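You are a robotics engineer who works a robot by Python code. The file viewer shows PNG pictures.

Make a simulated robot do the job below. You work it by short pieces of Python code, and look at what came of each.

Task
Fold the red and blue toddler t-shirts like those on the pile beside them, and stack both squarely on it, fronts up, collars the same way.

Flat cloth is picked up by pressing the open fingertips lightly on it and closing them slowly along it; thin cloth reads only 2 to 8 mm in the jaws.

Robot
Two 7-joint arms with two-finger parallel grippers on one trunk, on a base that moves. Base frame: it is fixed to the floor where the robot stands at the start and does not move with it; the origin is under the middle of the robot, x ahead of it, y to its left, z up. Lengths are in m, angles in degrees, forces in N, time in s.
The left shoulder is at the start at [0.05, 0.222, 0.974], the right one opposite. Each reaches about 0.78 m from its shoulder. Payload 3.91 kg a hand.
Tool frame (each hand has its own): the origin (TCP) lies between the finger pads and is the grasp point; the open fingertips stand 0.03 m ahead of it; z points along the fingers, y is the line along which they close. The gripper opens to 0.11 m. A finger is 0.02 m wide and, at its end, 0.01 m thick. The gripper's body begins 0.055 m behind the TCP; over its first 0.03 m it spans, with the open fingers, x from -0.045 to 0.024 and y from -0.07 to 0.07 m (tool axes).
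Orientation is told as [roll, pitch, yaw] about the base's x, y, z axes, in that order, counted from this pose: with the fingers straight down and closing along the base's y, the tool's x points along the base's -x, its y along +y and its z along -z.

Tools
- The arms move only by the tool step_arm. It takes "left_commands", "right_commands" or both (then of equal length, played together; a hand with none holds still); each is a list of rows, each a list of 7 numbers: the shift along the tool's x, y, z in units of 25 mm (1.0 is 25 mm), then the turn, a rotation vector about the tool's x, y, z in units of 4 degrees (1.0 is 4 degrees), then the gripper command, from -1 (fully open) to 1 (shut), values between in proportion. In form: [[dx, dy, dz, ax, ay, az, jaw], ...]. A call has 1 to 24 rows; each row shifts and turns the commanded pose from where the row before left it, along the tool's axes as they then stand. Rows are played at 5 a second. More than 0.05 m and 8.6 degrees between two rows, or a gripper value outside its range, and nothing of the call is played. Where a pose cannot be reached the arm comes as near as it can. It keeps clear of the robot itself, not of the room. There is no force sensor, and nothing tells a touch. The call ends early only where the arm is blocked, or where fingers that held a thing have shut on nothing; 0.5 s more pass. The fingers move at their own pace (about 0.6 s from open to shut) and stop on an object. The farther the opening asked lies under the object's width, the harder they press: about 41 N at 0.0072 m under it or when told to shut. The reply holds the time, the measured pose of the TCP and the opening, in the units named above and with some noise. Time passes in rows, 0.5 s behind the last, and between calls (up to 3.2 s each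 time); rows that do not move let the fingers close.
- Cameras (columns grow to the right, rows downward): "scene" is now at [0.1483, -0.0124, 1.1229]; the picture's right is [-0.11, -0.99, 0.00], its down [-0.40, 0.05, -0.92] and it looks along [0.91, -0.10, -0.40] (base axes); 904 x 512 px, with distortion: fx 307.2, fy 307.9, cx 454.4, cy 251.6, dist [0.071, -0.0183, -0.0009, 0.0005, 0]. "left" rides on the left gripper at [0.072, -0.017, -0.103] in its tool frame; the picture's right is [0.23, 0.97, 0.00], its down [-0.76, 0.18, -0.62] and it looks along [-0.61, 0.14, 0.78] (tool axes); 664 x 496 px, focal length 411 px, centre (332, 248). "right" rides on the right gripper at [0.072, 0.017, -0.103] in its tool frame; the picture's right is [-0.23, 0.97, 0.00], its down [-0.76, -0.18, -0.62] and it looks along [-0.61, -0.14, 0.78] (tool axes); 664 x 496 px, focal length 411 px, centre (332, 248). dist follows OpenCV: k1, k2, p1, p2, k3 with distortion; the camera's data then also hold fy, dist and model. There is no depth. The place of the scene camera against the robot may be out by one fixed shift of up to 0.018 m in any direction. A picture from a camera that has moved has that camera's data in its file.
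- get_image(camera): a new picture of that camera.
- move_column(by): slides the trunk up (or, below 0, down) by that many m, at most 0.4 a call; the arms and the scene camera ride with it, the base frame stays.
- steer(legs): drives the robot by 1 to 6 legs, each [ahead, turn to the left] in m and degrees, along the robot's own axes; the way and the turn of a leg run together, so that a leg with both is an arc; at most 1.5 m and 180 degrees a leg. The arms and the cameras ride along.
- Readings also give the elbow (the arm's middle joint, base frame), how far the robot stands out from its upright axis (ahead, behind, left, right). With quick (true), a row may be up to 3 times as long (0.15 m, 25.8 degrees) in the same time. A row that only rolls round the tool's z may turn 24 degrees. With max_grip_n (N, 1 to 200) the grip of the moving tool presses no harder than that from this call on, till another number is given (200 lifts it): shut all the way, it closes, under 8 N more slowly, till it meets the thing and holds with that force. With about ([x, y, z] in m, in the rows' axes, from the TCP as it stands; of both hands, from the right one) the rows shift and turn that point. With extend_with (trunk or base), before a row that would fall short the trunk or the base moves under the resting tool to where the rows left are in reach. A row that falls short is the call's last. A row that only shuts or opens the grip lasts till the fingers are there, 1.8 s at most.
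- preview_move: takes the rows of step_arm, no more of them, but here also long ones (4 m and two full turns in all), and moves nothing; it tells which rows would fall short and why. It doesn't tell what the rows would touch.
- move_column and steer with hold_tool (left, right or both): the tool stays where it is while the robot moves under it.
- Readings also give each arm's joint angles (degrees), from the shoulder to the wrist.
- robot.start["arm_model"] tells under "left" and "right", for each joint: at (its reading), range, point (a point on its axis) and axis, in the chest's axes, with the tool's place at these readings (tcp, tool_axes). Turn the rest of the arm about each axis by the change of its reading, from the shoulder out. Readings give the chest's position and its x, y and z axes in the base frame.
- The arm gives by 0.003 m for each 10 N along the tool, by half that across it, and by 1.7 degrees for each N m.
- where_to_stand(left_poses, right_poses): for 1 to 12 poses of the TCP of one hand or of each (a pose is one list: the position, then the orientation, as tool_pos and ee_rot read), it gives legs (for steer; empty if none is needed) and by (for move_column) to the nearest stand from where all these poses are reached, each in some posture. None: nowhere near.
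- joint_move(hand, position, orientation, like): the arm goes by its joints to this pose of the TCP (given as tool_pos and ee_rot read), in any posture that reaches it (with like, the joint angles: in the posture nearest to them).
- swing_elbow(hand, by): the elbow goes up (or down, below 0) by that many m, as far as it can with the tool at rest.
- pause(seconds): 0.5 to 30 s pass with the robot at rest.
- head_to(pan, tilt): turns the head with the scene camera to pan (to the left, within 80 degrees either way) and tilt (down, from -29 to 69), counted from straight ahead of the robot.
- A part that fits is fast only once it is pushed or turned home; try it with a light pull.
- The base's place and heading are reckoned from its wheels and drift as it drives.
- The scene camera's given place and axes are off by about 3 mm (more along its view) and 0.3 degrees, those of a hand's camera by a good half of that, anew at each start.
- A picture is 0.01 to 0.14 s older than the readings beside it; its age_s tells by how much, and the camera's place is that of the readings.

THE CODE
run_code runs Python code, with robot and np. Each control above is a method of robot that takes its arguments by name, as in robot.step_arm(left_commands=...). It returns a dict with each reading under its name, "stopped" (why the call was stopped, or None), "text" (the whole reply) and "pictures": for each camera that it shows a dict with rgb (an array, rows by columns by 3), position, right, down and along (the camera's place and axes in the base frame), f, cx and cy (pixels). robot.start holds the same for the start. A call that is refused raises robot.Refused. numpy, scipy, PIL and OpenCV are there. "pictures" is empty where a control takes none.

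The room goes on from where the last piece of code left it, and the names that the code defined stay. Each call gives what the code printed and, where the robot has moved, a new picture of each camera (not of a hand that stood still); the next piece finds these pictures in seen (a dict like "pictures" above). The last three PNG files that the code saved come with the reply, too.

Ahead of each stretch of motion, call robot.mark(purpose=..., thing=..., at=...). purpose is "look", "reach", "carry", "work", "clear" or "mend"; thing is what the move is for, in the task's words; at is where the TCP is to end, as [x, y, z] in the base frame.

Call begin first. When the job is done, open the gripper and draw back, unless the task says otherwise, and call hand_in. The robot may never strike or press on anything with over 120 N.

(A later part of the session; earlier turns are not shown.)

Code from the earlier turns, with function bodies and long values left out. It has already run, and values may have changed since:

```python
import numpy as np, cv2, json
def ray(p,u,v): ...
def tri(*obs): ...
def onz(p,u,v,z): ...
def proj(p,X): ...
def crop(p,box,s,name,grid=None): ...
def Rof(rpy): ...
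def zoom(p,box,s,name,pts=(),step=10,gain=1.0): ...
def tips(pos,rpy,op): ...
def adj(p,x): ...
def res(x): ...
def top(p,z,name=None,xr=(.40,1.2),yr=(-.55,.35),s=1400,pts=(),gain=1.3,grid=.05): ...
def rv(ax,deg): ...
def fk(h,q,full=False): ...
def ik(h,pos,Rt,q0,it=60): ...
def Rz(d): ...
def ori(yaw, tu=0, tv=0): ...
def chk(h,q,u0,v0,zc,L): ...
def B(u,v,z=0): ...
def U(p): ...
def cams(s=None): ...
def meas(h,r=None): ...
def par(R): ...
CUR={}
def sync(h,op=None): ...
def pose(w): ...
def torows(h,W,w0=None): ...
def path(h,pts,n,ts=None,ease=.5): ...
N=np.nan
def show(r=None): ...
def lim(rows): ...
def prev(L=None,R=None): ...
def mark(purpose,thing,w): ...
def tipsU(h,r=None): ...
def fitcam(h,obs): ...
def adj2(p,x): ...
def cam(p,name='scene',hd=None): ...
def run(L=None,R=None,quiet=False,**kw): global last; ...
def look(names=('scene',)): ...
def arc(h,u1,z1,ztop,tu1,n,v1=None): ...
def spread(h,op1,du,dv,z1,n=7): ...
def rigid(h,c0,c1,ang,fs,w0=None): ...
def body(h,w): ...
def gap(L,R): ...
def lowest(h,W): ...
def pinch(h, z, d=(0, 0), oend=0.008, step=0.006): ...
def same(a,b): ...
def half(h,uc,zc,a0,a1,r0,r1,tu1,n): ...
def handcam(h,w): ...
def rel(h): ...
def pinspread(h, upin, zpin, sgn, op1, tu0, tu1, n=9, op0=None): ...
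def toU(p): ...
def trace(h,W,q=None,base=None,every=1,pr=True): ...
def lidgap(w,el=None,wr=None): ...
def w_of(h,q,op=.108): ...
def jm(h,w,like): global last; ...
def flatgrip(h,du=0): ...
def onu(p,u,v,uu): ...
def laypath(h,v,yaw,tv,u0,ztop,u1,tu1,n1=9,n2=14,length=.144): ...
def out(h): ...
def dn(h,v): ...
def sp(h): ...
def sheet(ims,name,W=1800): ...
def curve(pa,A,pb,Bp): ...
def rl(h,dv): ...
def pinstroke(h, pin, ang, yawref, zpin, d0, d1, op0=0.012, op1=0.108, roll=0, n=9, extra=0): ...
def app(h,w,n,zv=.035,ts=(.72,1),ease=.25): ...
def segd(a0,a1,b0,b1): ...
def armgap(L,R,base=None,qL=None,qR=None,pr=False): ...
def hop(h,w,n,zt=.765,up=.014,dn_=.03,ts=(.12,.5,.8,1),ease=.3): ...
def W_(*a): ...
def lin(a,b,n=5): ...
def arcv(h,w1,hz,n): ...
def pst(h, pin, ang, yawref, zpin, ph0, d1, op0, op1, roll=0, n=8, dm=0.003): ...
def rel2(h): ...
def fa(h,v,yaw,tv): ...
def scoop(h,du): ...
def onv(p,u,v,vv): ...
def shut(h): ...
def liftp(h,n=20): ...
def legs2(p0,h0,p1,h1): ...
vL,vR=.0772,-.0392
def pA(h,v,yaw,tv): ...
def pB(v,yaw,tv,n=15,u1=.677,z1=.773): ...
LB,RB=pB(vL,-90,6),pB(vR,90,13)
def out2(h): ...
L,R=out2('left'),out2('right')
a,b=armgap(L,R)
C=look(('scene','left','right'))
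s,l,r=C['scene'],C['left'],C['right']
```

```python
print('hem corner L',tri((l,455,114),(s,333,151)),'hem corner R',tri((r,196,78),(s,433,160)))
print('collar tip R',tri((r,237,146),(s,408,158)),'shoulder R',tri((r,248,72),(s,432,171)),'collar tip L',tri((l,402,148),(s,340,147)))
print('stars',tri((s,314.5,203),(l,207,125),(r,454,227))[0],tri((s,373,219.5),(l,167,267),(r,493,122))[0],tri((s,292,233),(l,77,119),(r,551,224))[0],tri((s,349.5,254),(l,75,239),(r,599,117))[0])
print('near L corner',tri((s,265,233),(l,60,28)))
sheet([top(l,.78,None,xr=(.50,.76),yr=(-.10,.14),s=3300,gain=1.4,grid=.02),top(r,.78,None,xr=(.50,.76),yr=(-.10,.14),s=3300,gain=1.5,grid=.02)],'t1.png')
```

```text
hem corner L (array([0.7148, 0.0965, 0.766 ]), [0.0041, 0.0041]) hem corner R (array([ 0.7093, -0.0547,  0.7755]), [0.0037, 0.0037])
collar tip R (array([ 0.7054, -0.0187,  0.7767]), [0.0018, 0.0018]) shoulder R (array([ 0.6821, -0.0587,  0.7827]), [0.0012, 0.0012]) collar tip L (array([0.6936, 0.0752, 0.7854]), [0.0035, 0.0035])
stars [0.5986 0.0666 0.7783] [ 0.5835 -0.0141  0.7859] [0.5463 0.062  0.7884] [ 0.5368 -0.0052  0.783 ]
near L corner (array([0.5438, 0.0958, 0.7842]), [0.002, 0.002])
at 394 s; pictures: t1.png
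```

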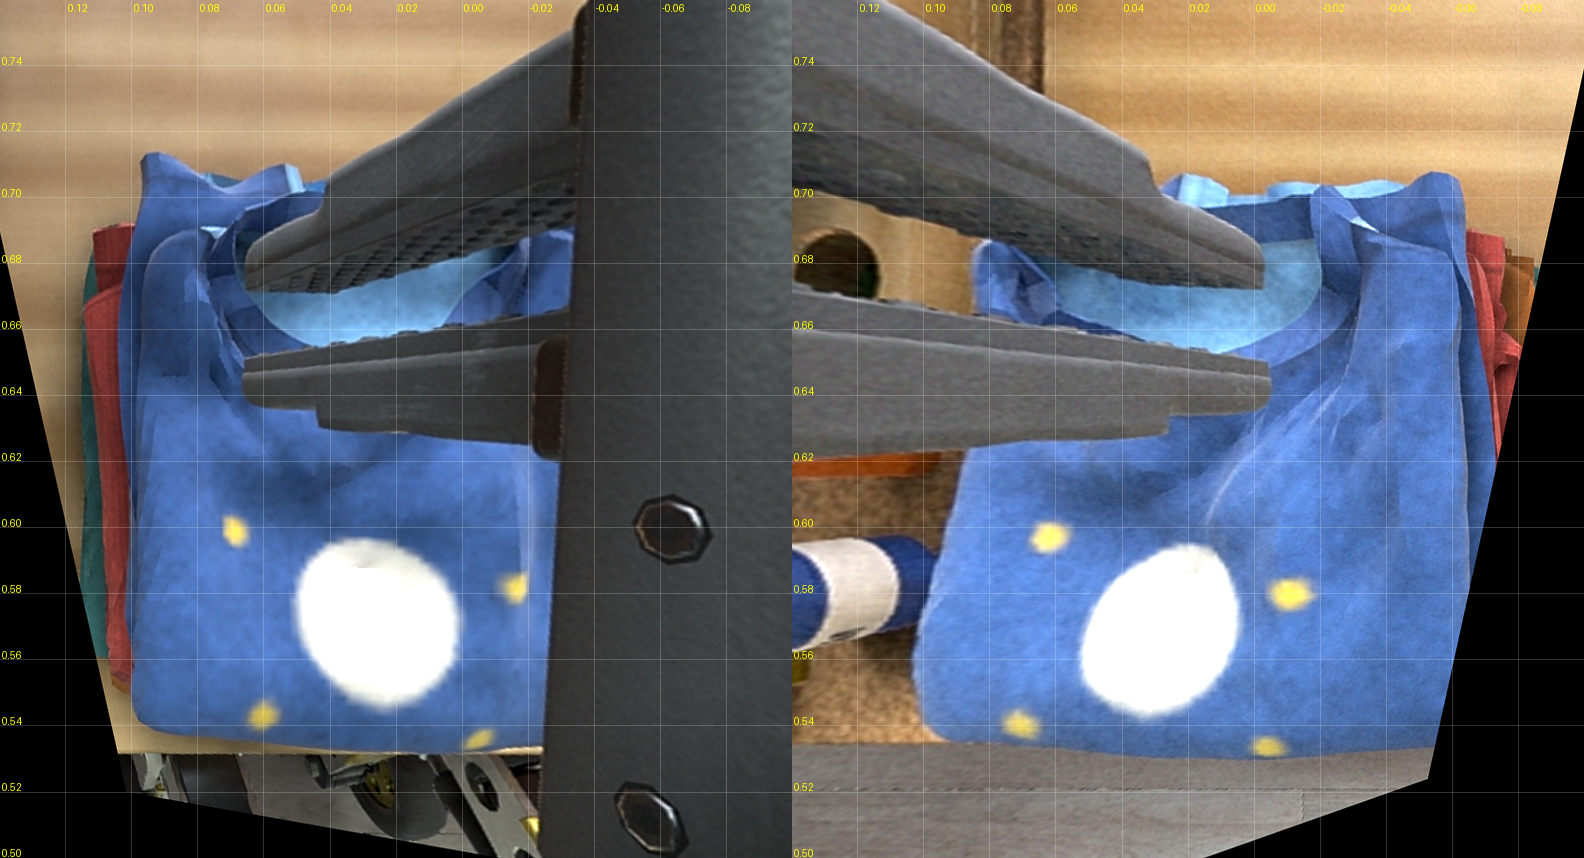

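```python
l0,LW=pst('left',(.594,.071),0,-90,.7520,10,.003,.012,.108,roll=1,n=9,dm=.004)
r0,RW=pst('right',(.594,-.035),0,90,.7520,10,.003,.012,.108,roll=11,n=9,dm=.004)
LA=path('left',[[*l0[:2],.795,*l0[3:]],l0],10,ts=[.45,1],ease=.6);RA=path('right',[[*r0[:2],.795,*r0[3:]],r0],10,ts=[.45,1],ease=.6)
for A in(LA,RA):A[:,6]=np.maximum(A[:,6],.012)
L=np.vstack([LA,LW]);R=np.vstack([RA,RW]);a,b=armgap(L,R);print(min(lidgap(w,x[3],x[4]) for w,x in zip(L,a)));prev(L,R)
mark('work','folded blue t-shirt: smooth it on the pile',RW[-1])
run(LA,RA)
dev={h:(meas(h)[0]+.03*meas(h)[1][:,2]-CUR[h][:3])[2] for h in CUR};print(dev)
```

```text
armgap [0.033 0.032 0.031 0.03  0.03  0.03  0.03  0.03  0.03  0.03  0.03  0.03
 0.03  0.03  0.03  0.03  0.03  0.03  0.03  0.03  0.03 ]
ik err 0.0 0.0 min elbow 106 98
0.099
{'left_commands': (np.float64(0.018), np.float64(3.0)), 'right_commands': (np.float64(0.018), np.float64(3.0))}
every row is in reach
left tip [0.6046 0.0705 0.7549] d_mm [-0.3 -0.5  0.8] ang [-89.9  10.    1. ] open 0.0126 q [104.3, 47.7, -106.5, 125.0, 84.9, -76.4, -24.6] elb [0.42 0.31 1.02]
right tip [ 0.6044 -0.0353  0.7563] d_mm [-0.5 -0.3  0.9] ang [90.1  9.9 11.1] open 0.0126 q [109.7, 9.4, -108.9, 111.7, 88.9, -62.3, 23.9] elb [ 0.64 -0.34  1.07]
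t 397.1 stopped None chest [ 0.259 -0.164  0.973] hd 12.1
{'left': np.float64(0.0008105179335233803), 'right': np.float64(0.0008611538250538064)}
at 398 s; pictures: scene, right, left
```

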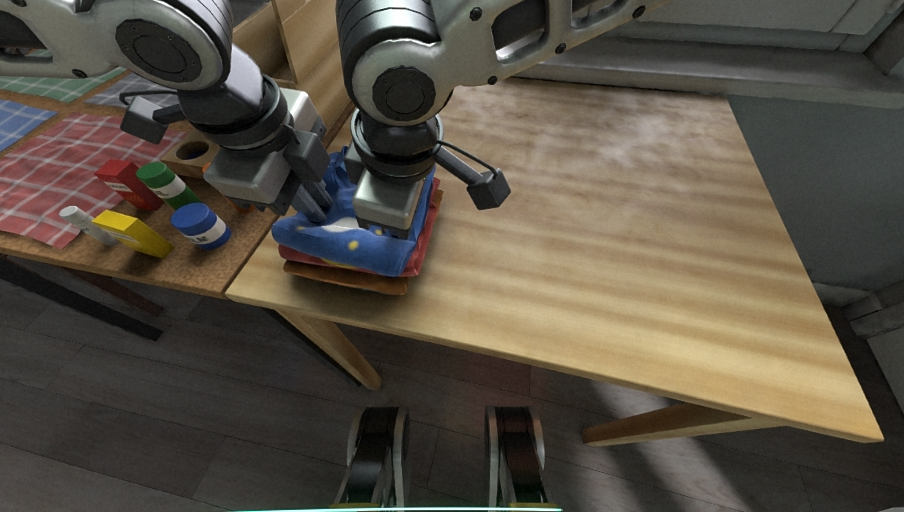

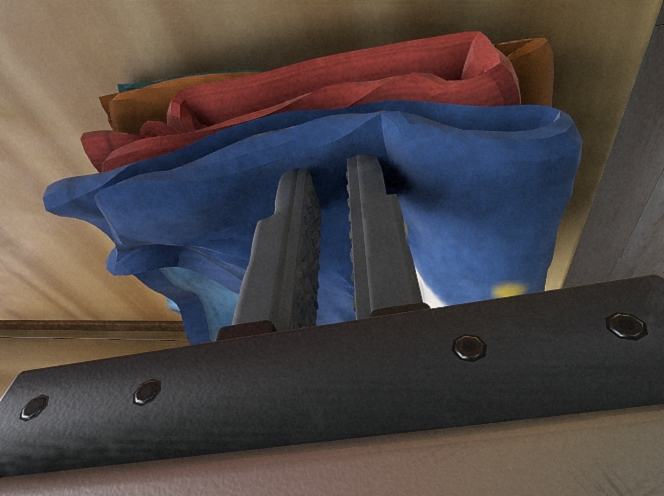

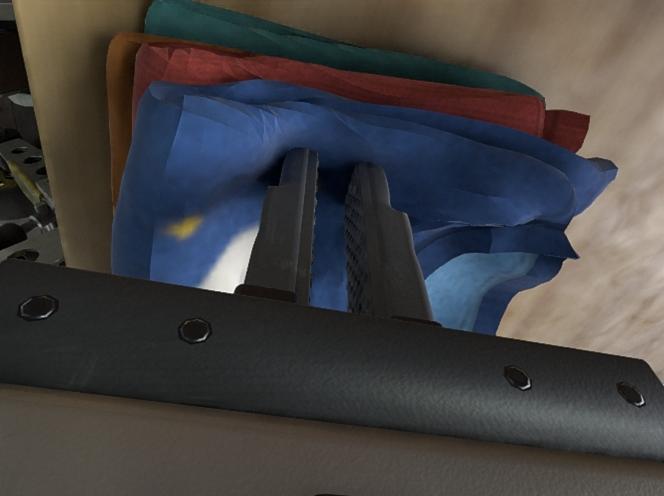

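```python
_,LW=pst('left',(.593,.071),0,-90,.7512,11,.009,.012,.108,roll=1,n=9,dm=.006)
_,RW=pst('right',(.593,-.035),0,90,.7512,11,.009,.012,.108,roll=11,n=9,dm=.006)
run(LW,RW)
C=look(('scene','left','right'));s,l,r=C['scene'],C['left'],C['right']
```

```text
left tip [0.6514 0.0706 0.7564] d_mm [-0.5 -0.4  0.5] ang [-90.1   4.2   0.8] open 0.108 q [103.1, 40.0, -105.7, 108.4, 93.4, -78.3, -35.2] elb [0.45 0.29 1.02]
right tip [ 0.6515 -0.0353  0.7579] d_mm [-0.4 -0.3  0.7] ang [90.2  4.2 11. ] open 0.1084 q [105.3, 12.9, -106.9, 100.4, 97.0, -64.0, 7.2] elb [ 0.64 -0.36  1.05]
t 403.9 stopped None chest [ 0.259 -0.164  0.974] hd 12.1
at 406 s; pictures: scene, right, left
```

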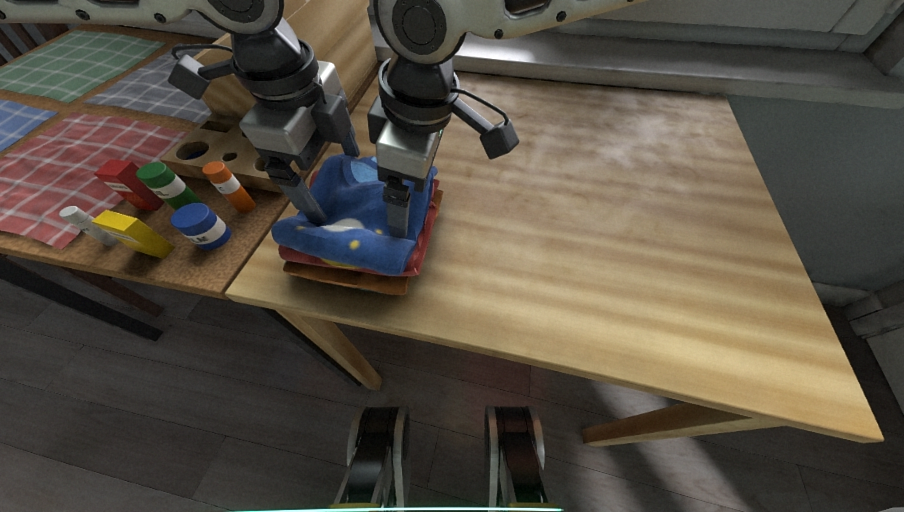

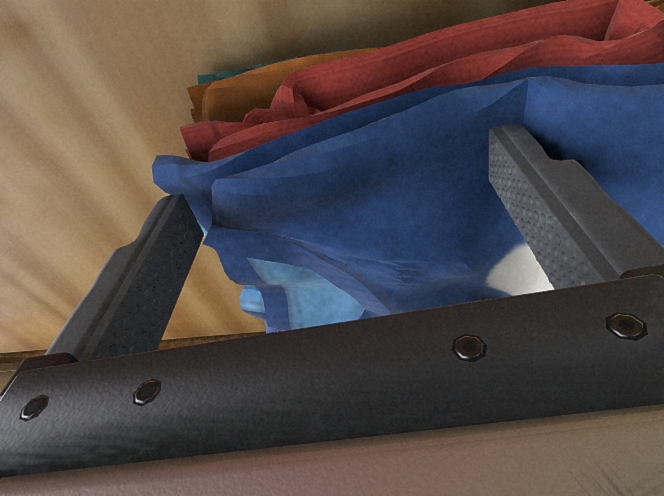

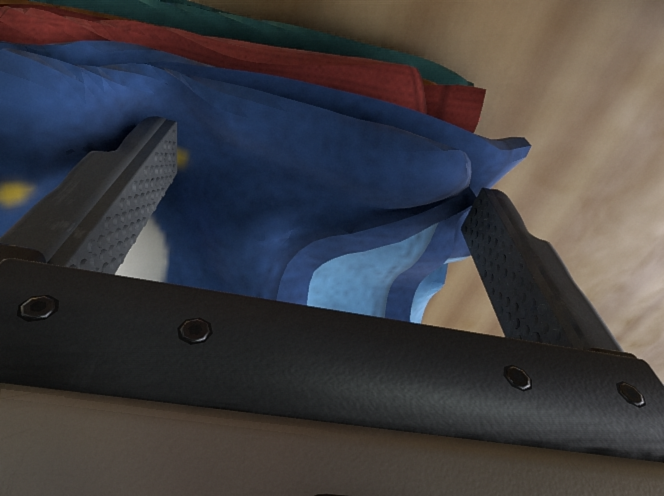

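```python
def up(h):
    c=CUR[h]
    return path(h,[[c[0]+.002,N,.80,N,2,N,N],[.622,N,.835,N,0,N,N]],8,ts=[.55,1],ease=.5)
L,R=up('left'),up('right');armgap(L,R)
mark('clear','folded blue t-shirt: lift off the stack',R[-1])
run(L,R)
C=look(('scene','left','right'));s,l,r=C['scene'],C['left'],C['right']
zoom(s,(235,120,465,320),6.5,'z2.png',step=10,gain=1.3)
sheet([top(l,.775,None,xr=(.50,.76),yr=(-.10,.14),s=3300,gain=1.4,grid=.02),top(r,.775,None,xr=(.50,.76),yr=(-.10,.14),s=3300,gain=1.5,grid=.02)],'t1.png')
```

```text
armgap [0.03 0.03 0.03 0.03 0.03 0.03 0.03 0.03]
ik err 0.0 0.0 min elbow 105 97
left tip [0.6218 0.071  0.835 ] d_mm [-0.2 -0.   0. ] ang [-90.2   0.2   0.8] open 0.108 q [111.7, 41.7, -100.8, 109.9, 105.7, -88.8, -36.1] elb [0.44 0.29 1.06]
right tip [ 0.6223 -0.0351  0.8354] d_mm [ 0.3 -0.1  0.4] ang [90.1  0.3 10.7] open 0.1084 q [112.0, 13.8, -99.3, 100.8, 108.9, -72.0, 6.4] elb [ 0.63 -0.36  1.08]
t 408.7 stopped None chest [ 0.259 -0.164  0.974] hd 12.1
at 409 s; pictures: scene, right, left, z2.png, t1.png
```

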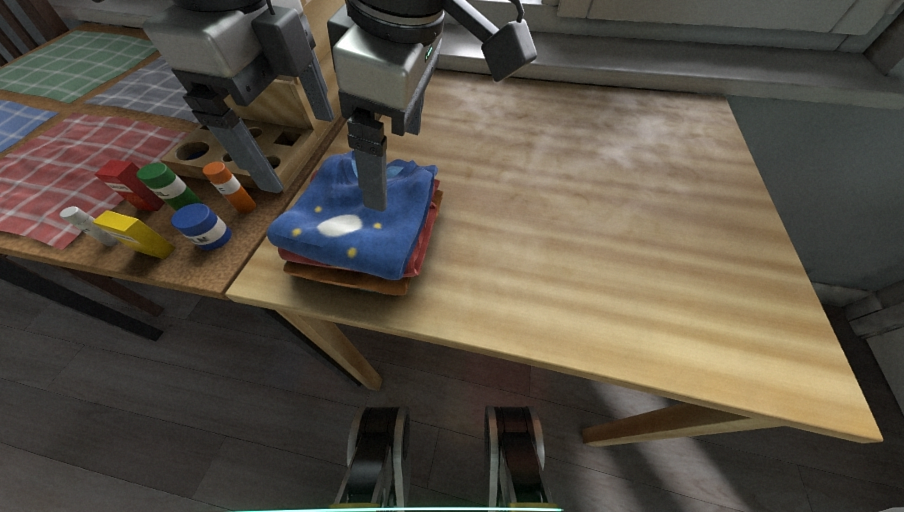

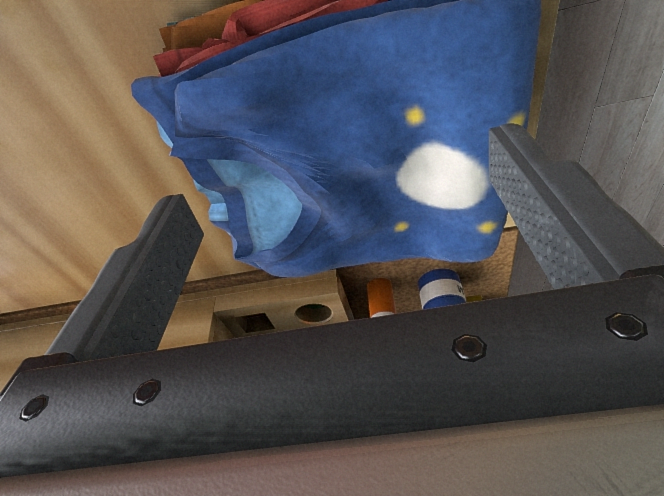

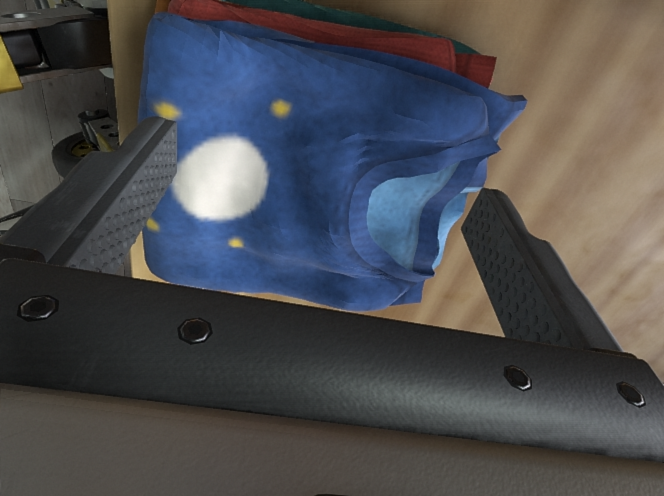

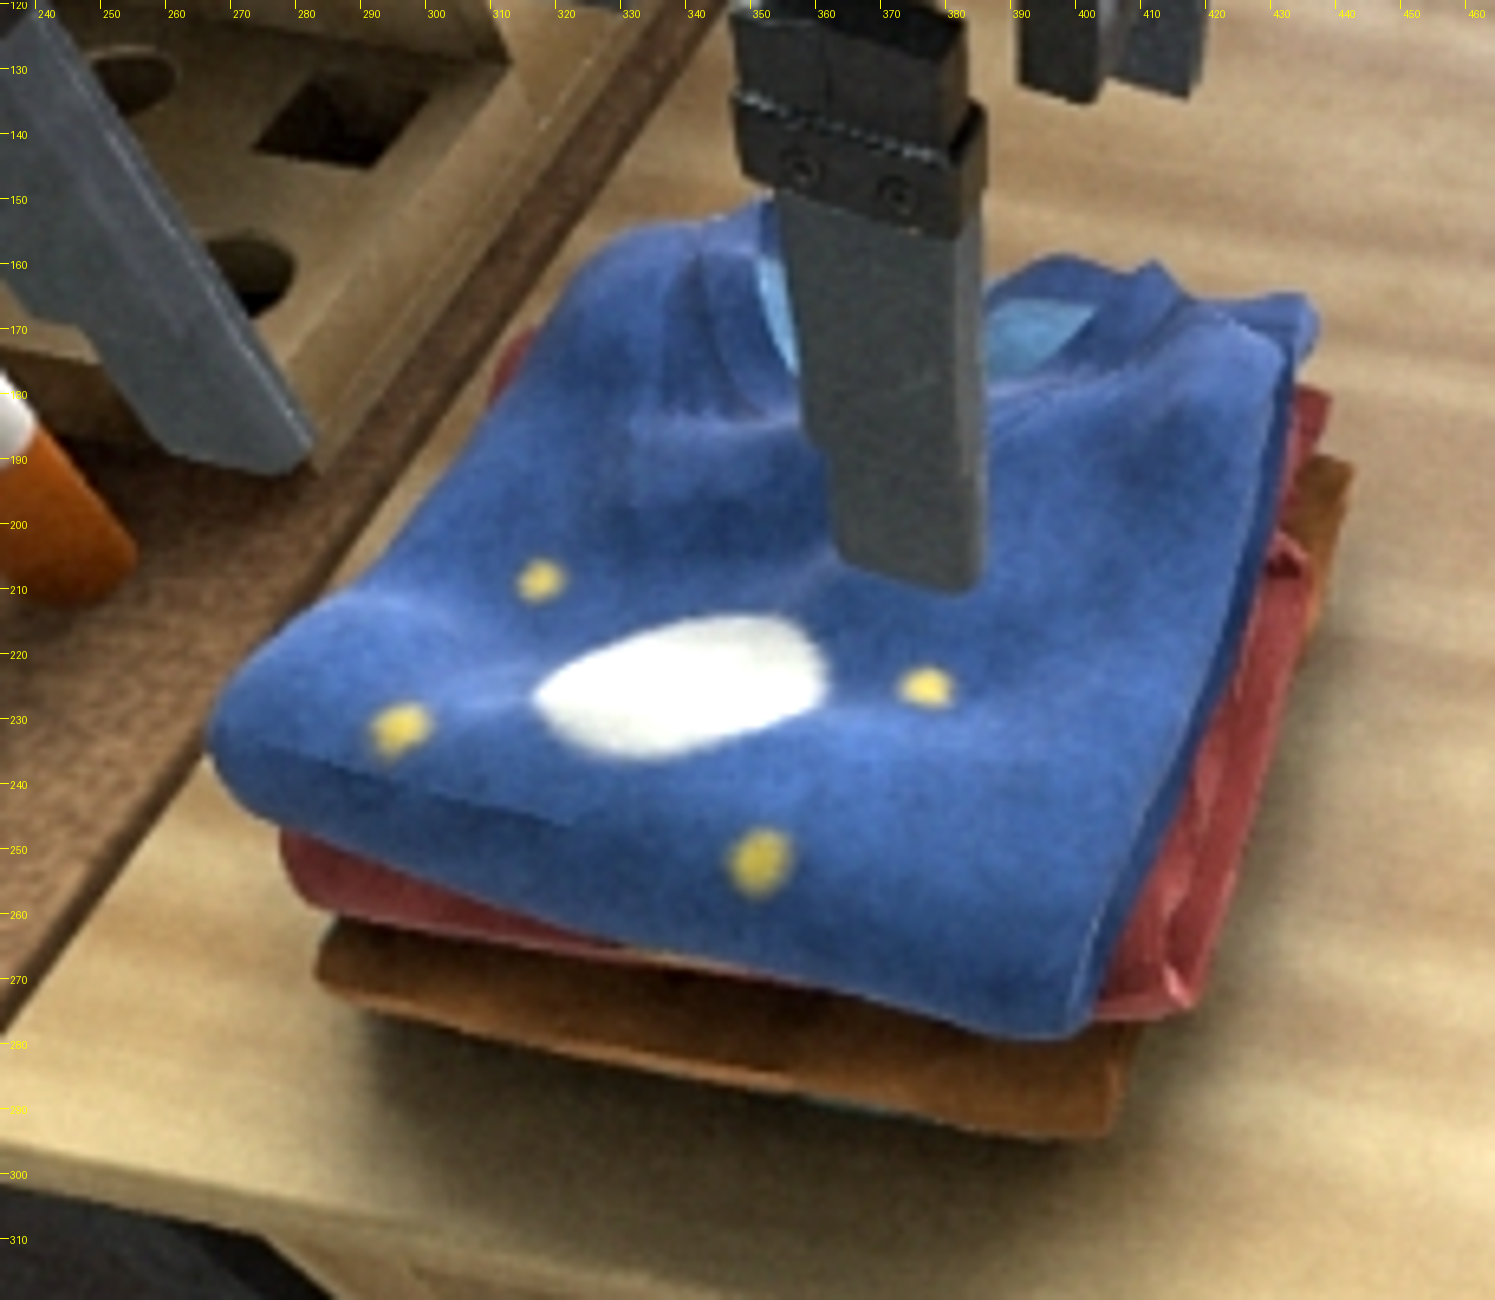

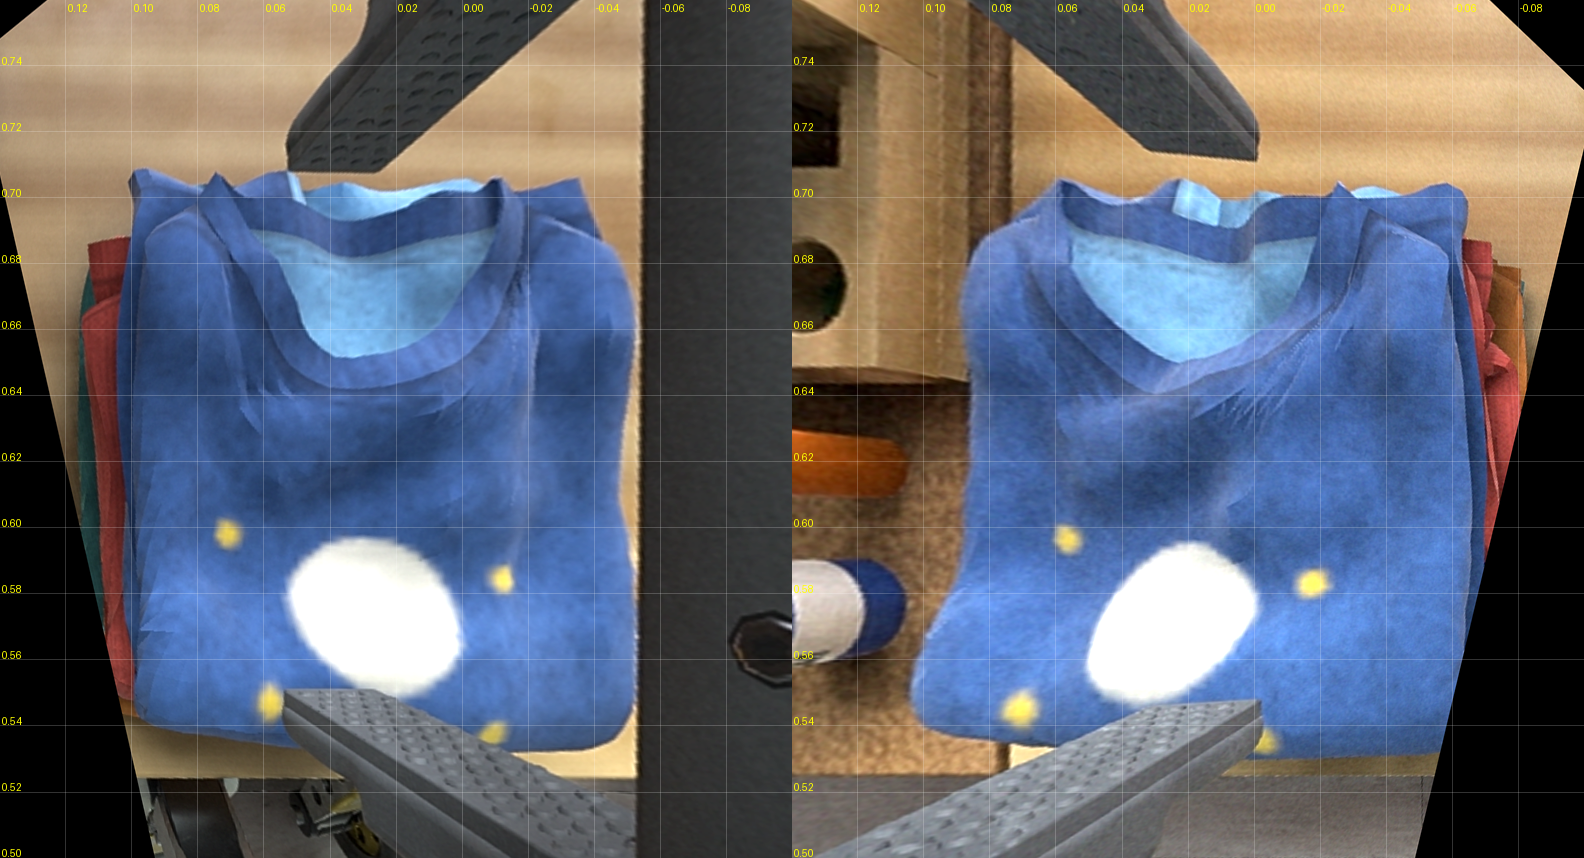

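```python
def pat(h):
    z=.7545 if h=='left' else .756
    return path(h,[[.6145,N,.80,N,0,N,N],[.6135,N,z,N,0,N,N]],9,ts=[.4,1],ease=.6)
L,R=pat('left'),pat('right');print(gap(L,R).min(),L[:,2].round(3))
mark('work','stack of t-shirts: pat the folds flat',R[-1])
run(L,R)
C=look(('scene','left','right'));s,l,r=C['scene'],C['left'],C['right']
```

```text
0.03 [0.829 0.82  0.809 0.798 0.786 0.775 0.766 0.759 0.754]
left tip [0.6133 0.07   0.7552] d_mm [-0.2 -1.   0.7] ang [-90.2   0.2   0.9] open 0.108 q [103.7, 42.5, -106.0, 114.1, 95.9, -80.6, -32.8] elb [0.44 0.3  1.02]
right tip [ 0.6133 -0.0356  0.7563] d_mm [-0.2 -0.6  0.3] ang [90.1  0.1 11.2] open 0.1084 q [105.4, 12.8, -106.2, 104.6, 99.4, -63.3, 11.3] elb [ 0.64 -0.36  1.05]
t 410.8 stopped None chest [ 0.259 -0.164  0.974] hd 12.1
at 413 s; pictures: scene, right, left
```

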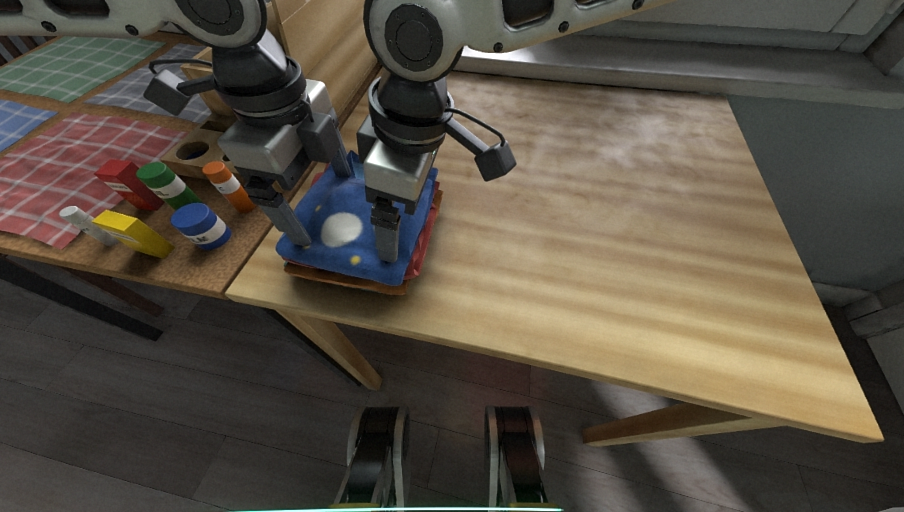

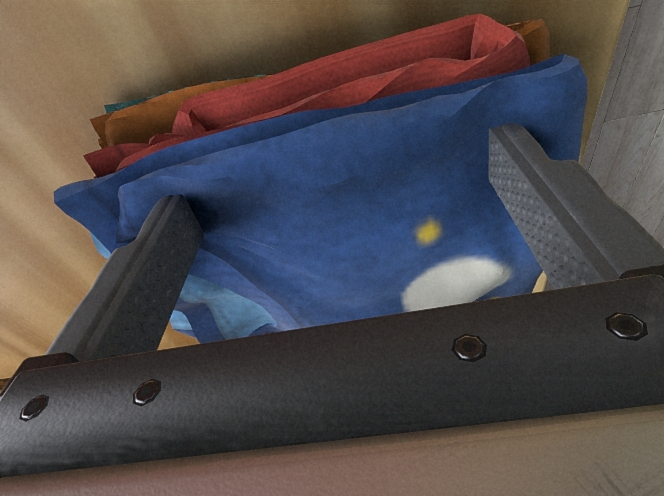

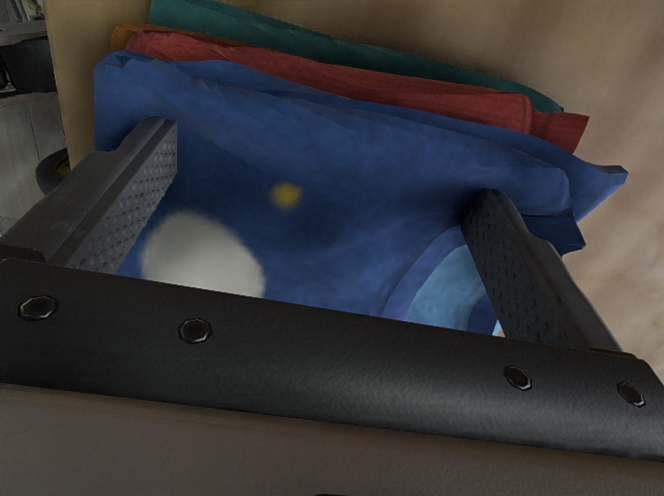

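```python
L=path('left',[[.6135,N,.82,N,N,N,.11],[.55,.125,.93,N,5,0,.11]],13,ts=[.4,1],ease=.5)
R=path('right',[[.6135,N,.82,N,N,N,.11],[.59,-.19,.93,N,5,5,.11]],13,ts=[.4,1],ease=.5)
a,b=armgap(L,R);print(min(lidgap(w,x[3],x[4]) for w,x in zip(L,a)));prev(L,R)
mark('clear','stack of t-shirts: draw the hands back',R[-1])
run(L,R)
C=look(('scene','left','right'));s,l,r=C['scene'],C['left'],C['right']
zoom(s,(235,120,465,320),6.5,'z2.png',step=10,gain=1.3)
sheet([top(l,.76,None,xr=(.49,.77),yr=(-.11,.15),s=3100,gain=1.4,grid=.02),top(r,.76,None,xr=(.49,.77),yr=(-.11,.15),s=3100,gain=1.5,grid=.02)],'t1.png')
```

```text
armgap [0.03  0.03  0.03  0.03  0.03  0.032 0.045 0.07  0.102 0.138 0.172 0.203
 0.227]
ik err 0.0 0.0 min elbow 112 103
0.102
{'left_commands': (np.float64(0.022), np.float64(0.9)), 'right_commands': (np.float64(0.032), np.float64(1.4))}
every row is in reach
left tip [0.5502 0.1253 0.9304] d_mm [0.2 0.3 0.4] ang [-90.2   5.   -0.1] open 0.108 q [124.1, 58.9, -92.1, 119.8, 115.4, -101.1, -39.0] elb [0.35 0.33 1.07]
right tip [ 0.5897 -0.1903  0.9303] d_mm [-0.3 -0.3  0.3] ang [90.1  4.9  5.2] open 0.1084 q [127.2, 39.1, -91.8, 121.6, 120.6, -88.5, 5.1] elb [ 0.58 -0.5   1.12]
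t 419.8 stopped None chest [ 0.259 -0.164  0.974] hd 12.1
at 420 s; pictures: scene, right, left, z2.png, t1.png
```

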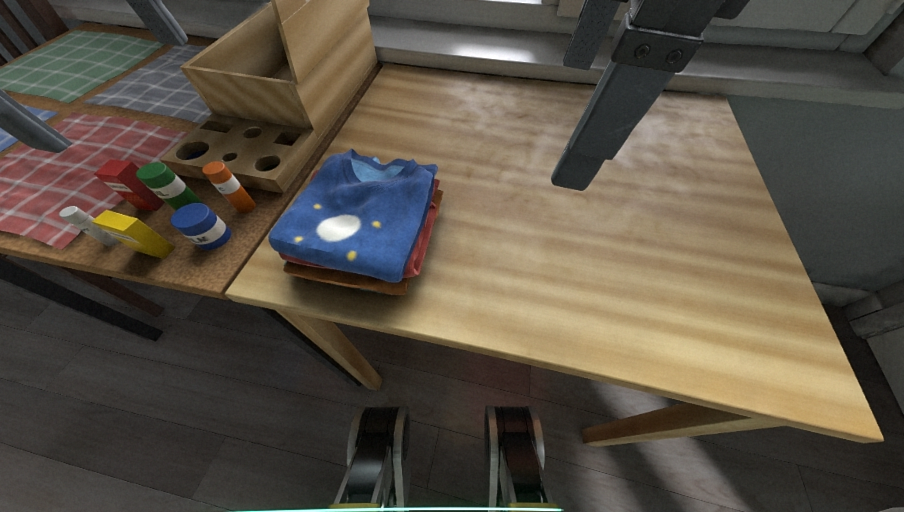

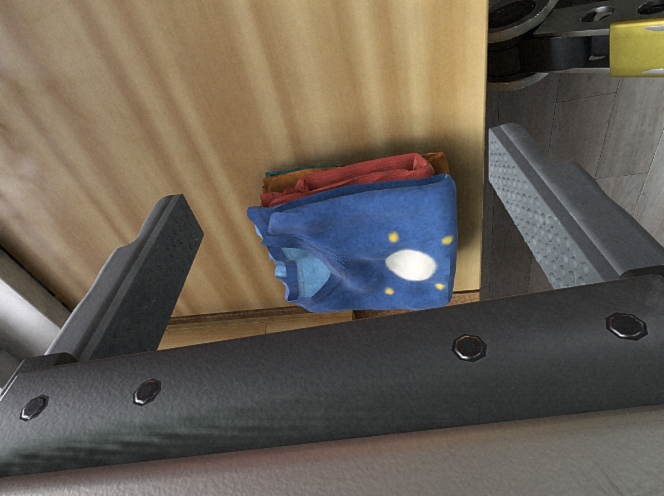

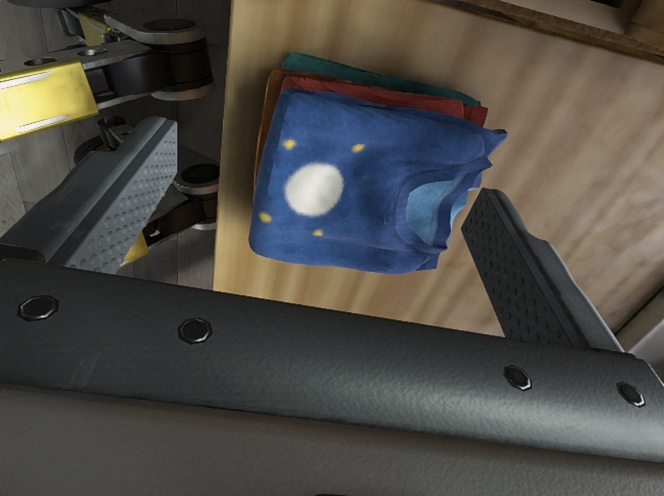

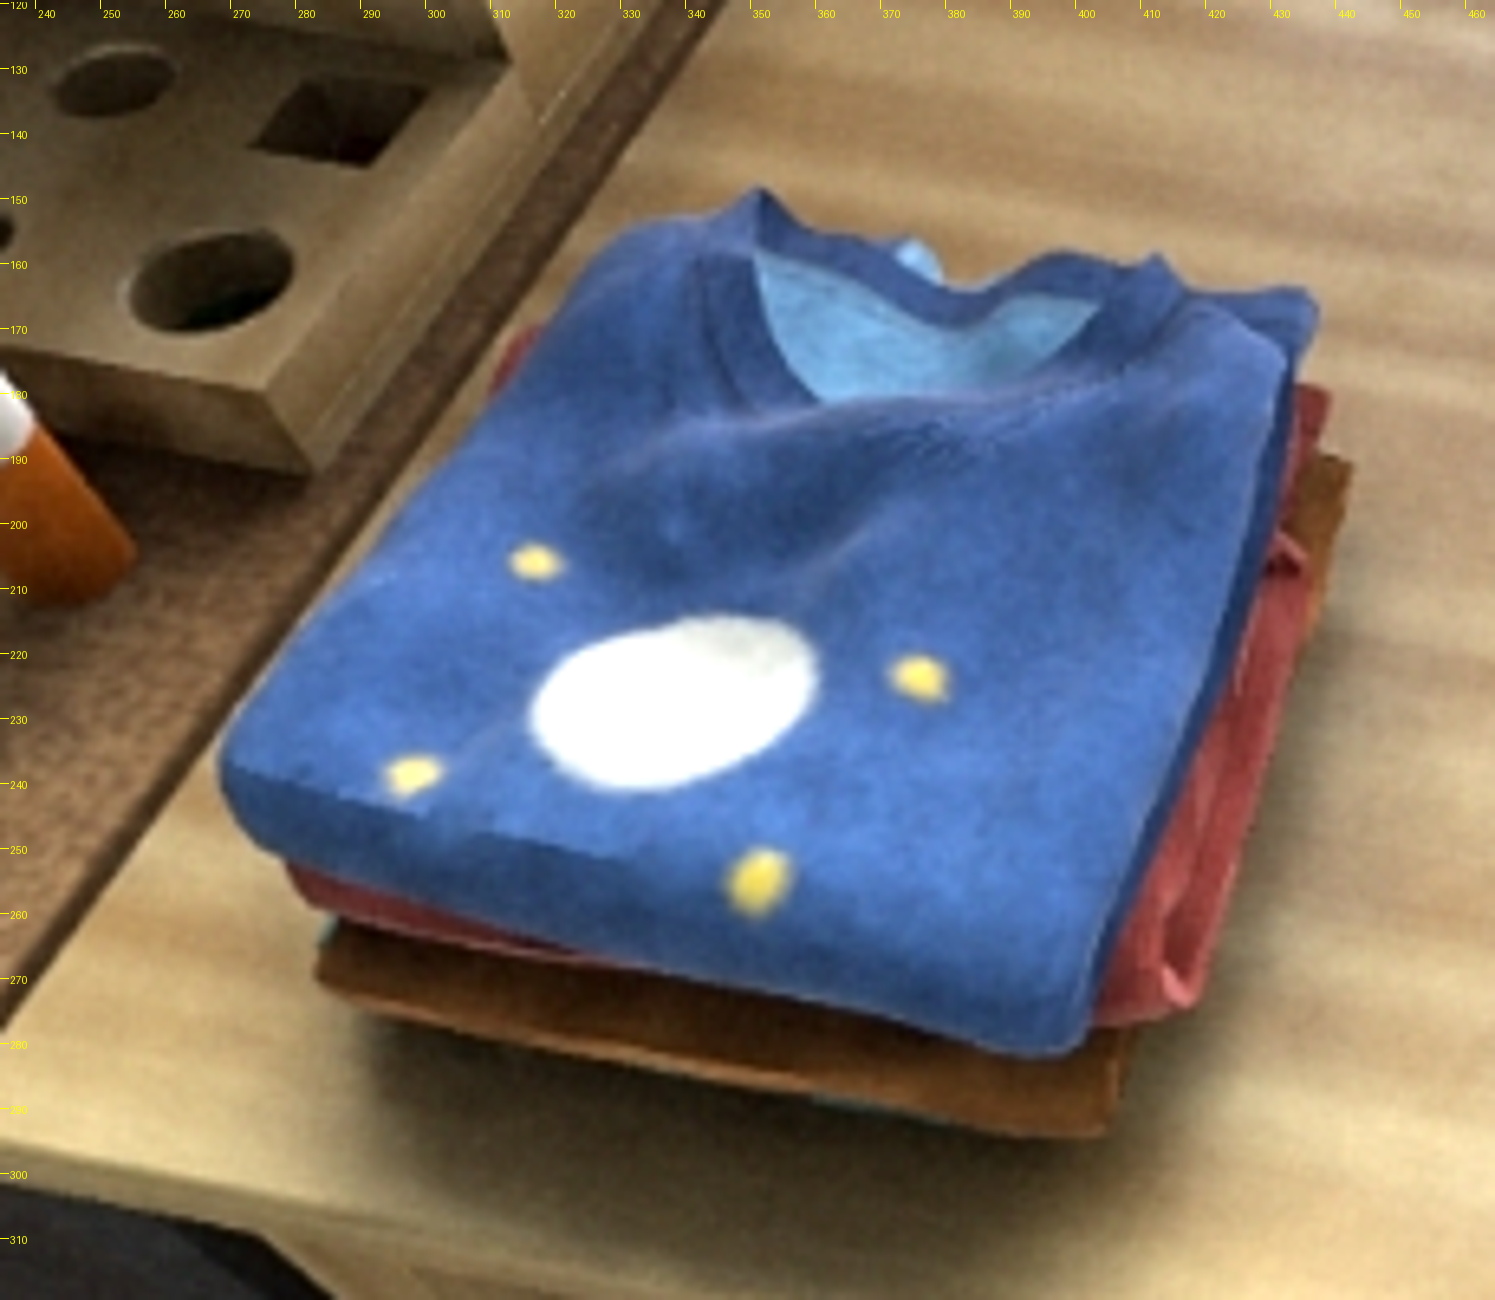

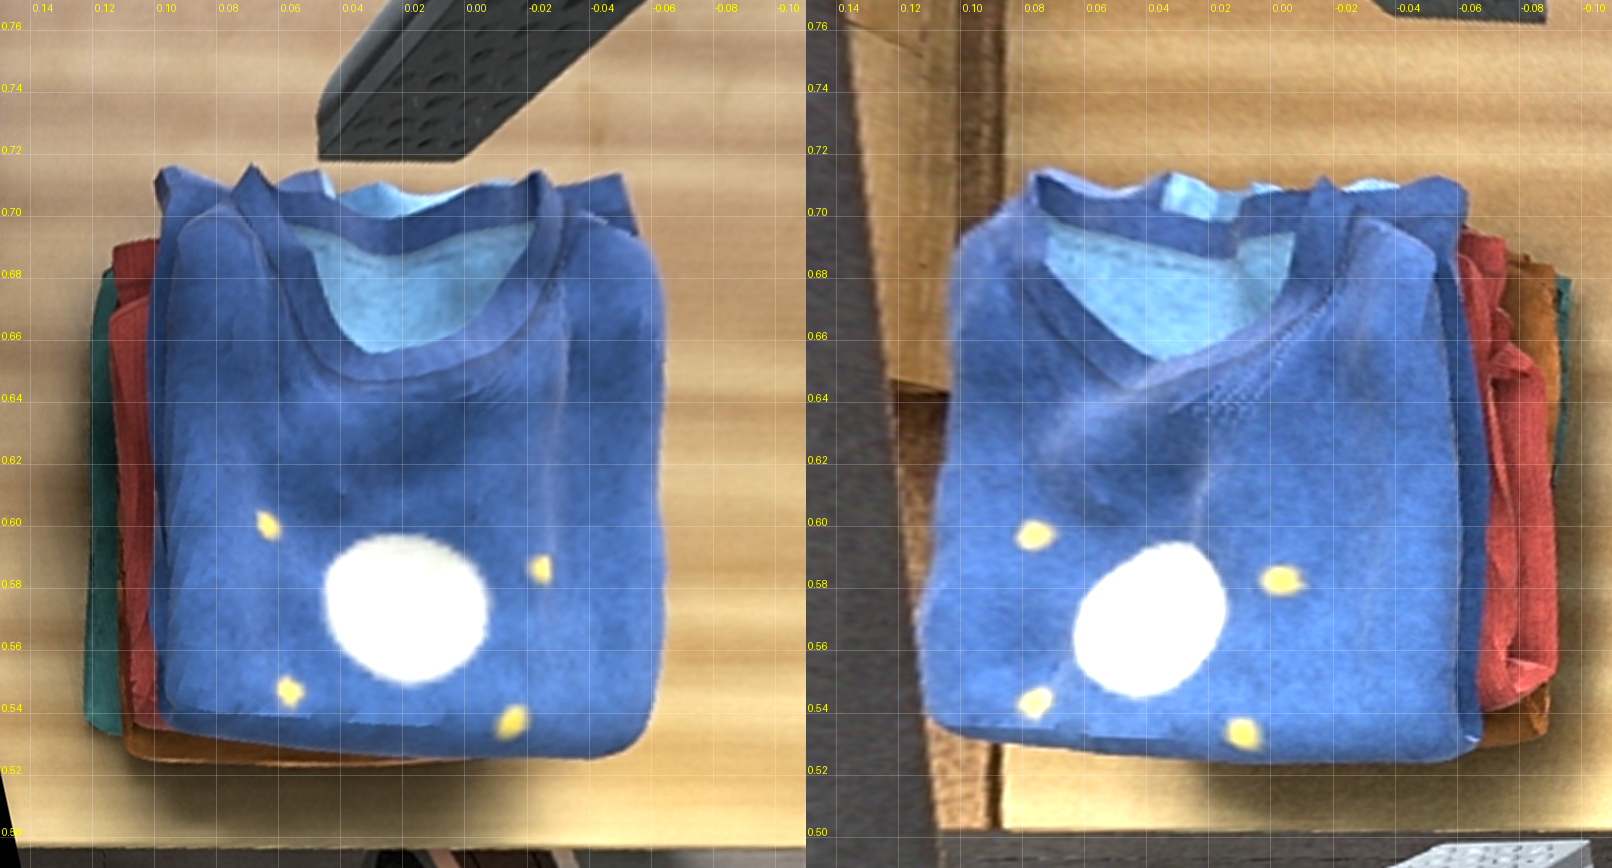

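```python
C2=look(('scene','left','right'))
print('change between pictures',np.abs(cv2.GaussianBlur(C2['scene']['rgb'],(5,5),0).astype(float)-cv2.GaussianBlur(s['rgb'],(5,5),0))[140:300,260:450].mean().round(2))
a=tri((s,351,148.5),(l,492,164),(r,287,299))[0];b=tri((s,412.5,159),(l,447,249),(r,262,243))[0]
print('blue collar tips',a,b,'centre',((a+b)/2).round(3),'angle',np.degrees(np.arctan2(a[0]-b[0],a[1]-b[1])).round(1))
print('stars',tri((s,317,206),(l,358,148),(r,389,291))[0],tri((s,376,224),(l,318,233),(r,394,237))[0],tri((s,298,238.5),(l,289,145),(r,440,286))[0],tri((s,351,255),(l,264,217),(r,447,241))[0])
p0=robot.start['pictures']['scene'];s0=cam(p0,'scene',hd=0.1)
sheet([top(s0,.72,None,xr=(.45,1.0),yr=(-.15,.50),s=1300,gain=1.2),top(C2['scene'],.72,None,xr=(.45,1.0),yr=(-.15,.50),s=1300,gain=1.2)],'t1.png')
```

```text
change between pictures 0.96
blue collar tips [0.714  0.0711 0.7657] [ 0.7113 -0.0204  0.7671] centre [0.713 0.025 0.766] angle 1.7
stars [0.5987 0.0664 0.7708] [ 0.5839 -0.0153  0.7757] [0.5464 0.0613 0.7751] [ 0.5369 -0.0047  0.7775]
at 420 s; pictures: t1.png
```

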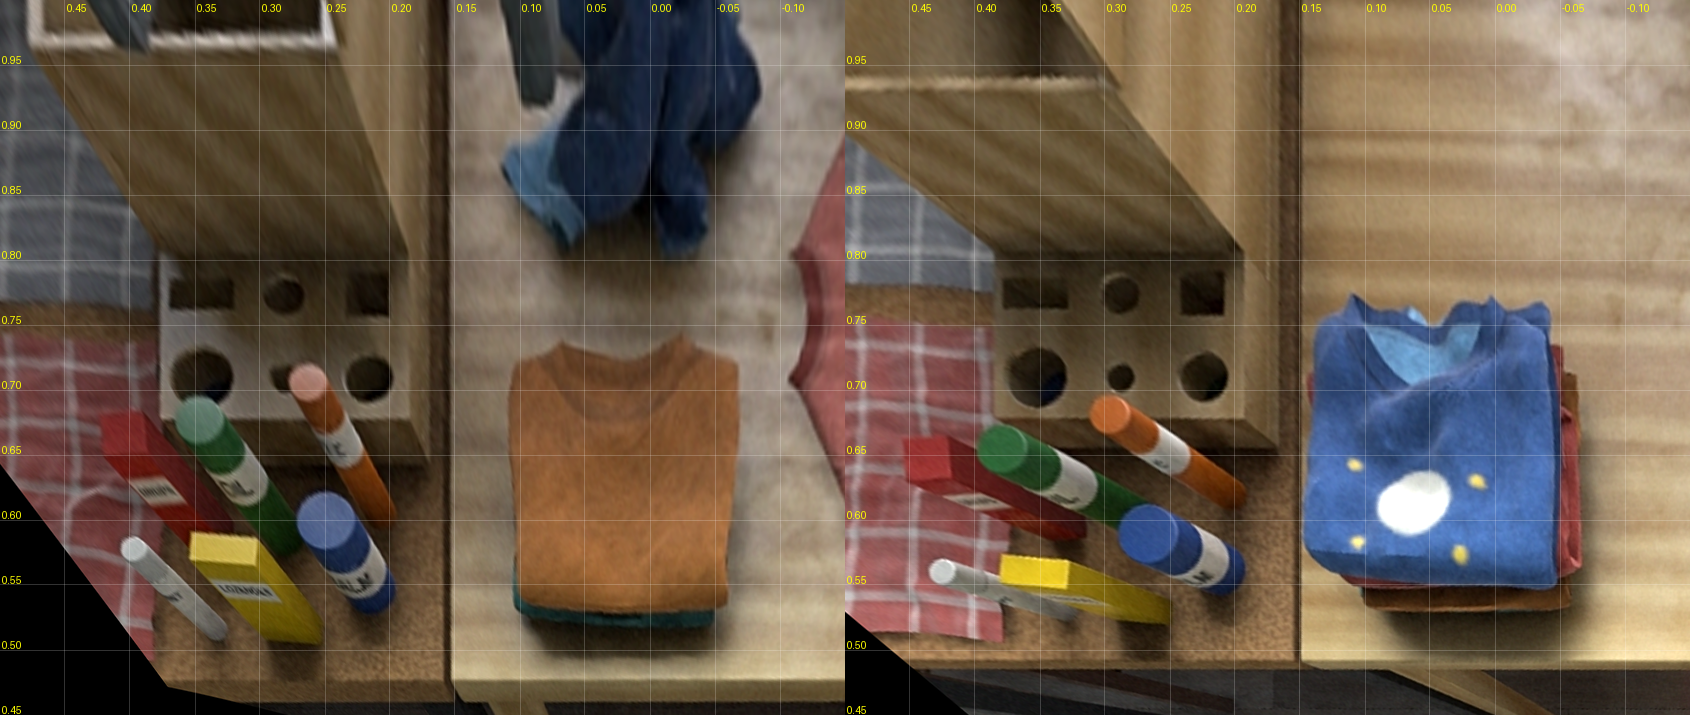

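Request:
hand_in()

```text
Handed in.
```

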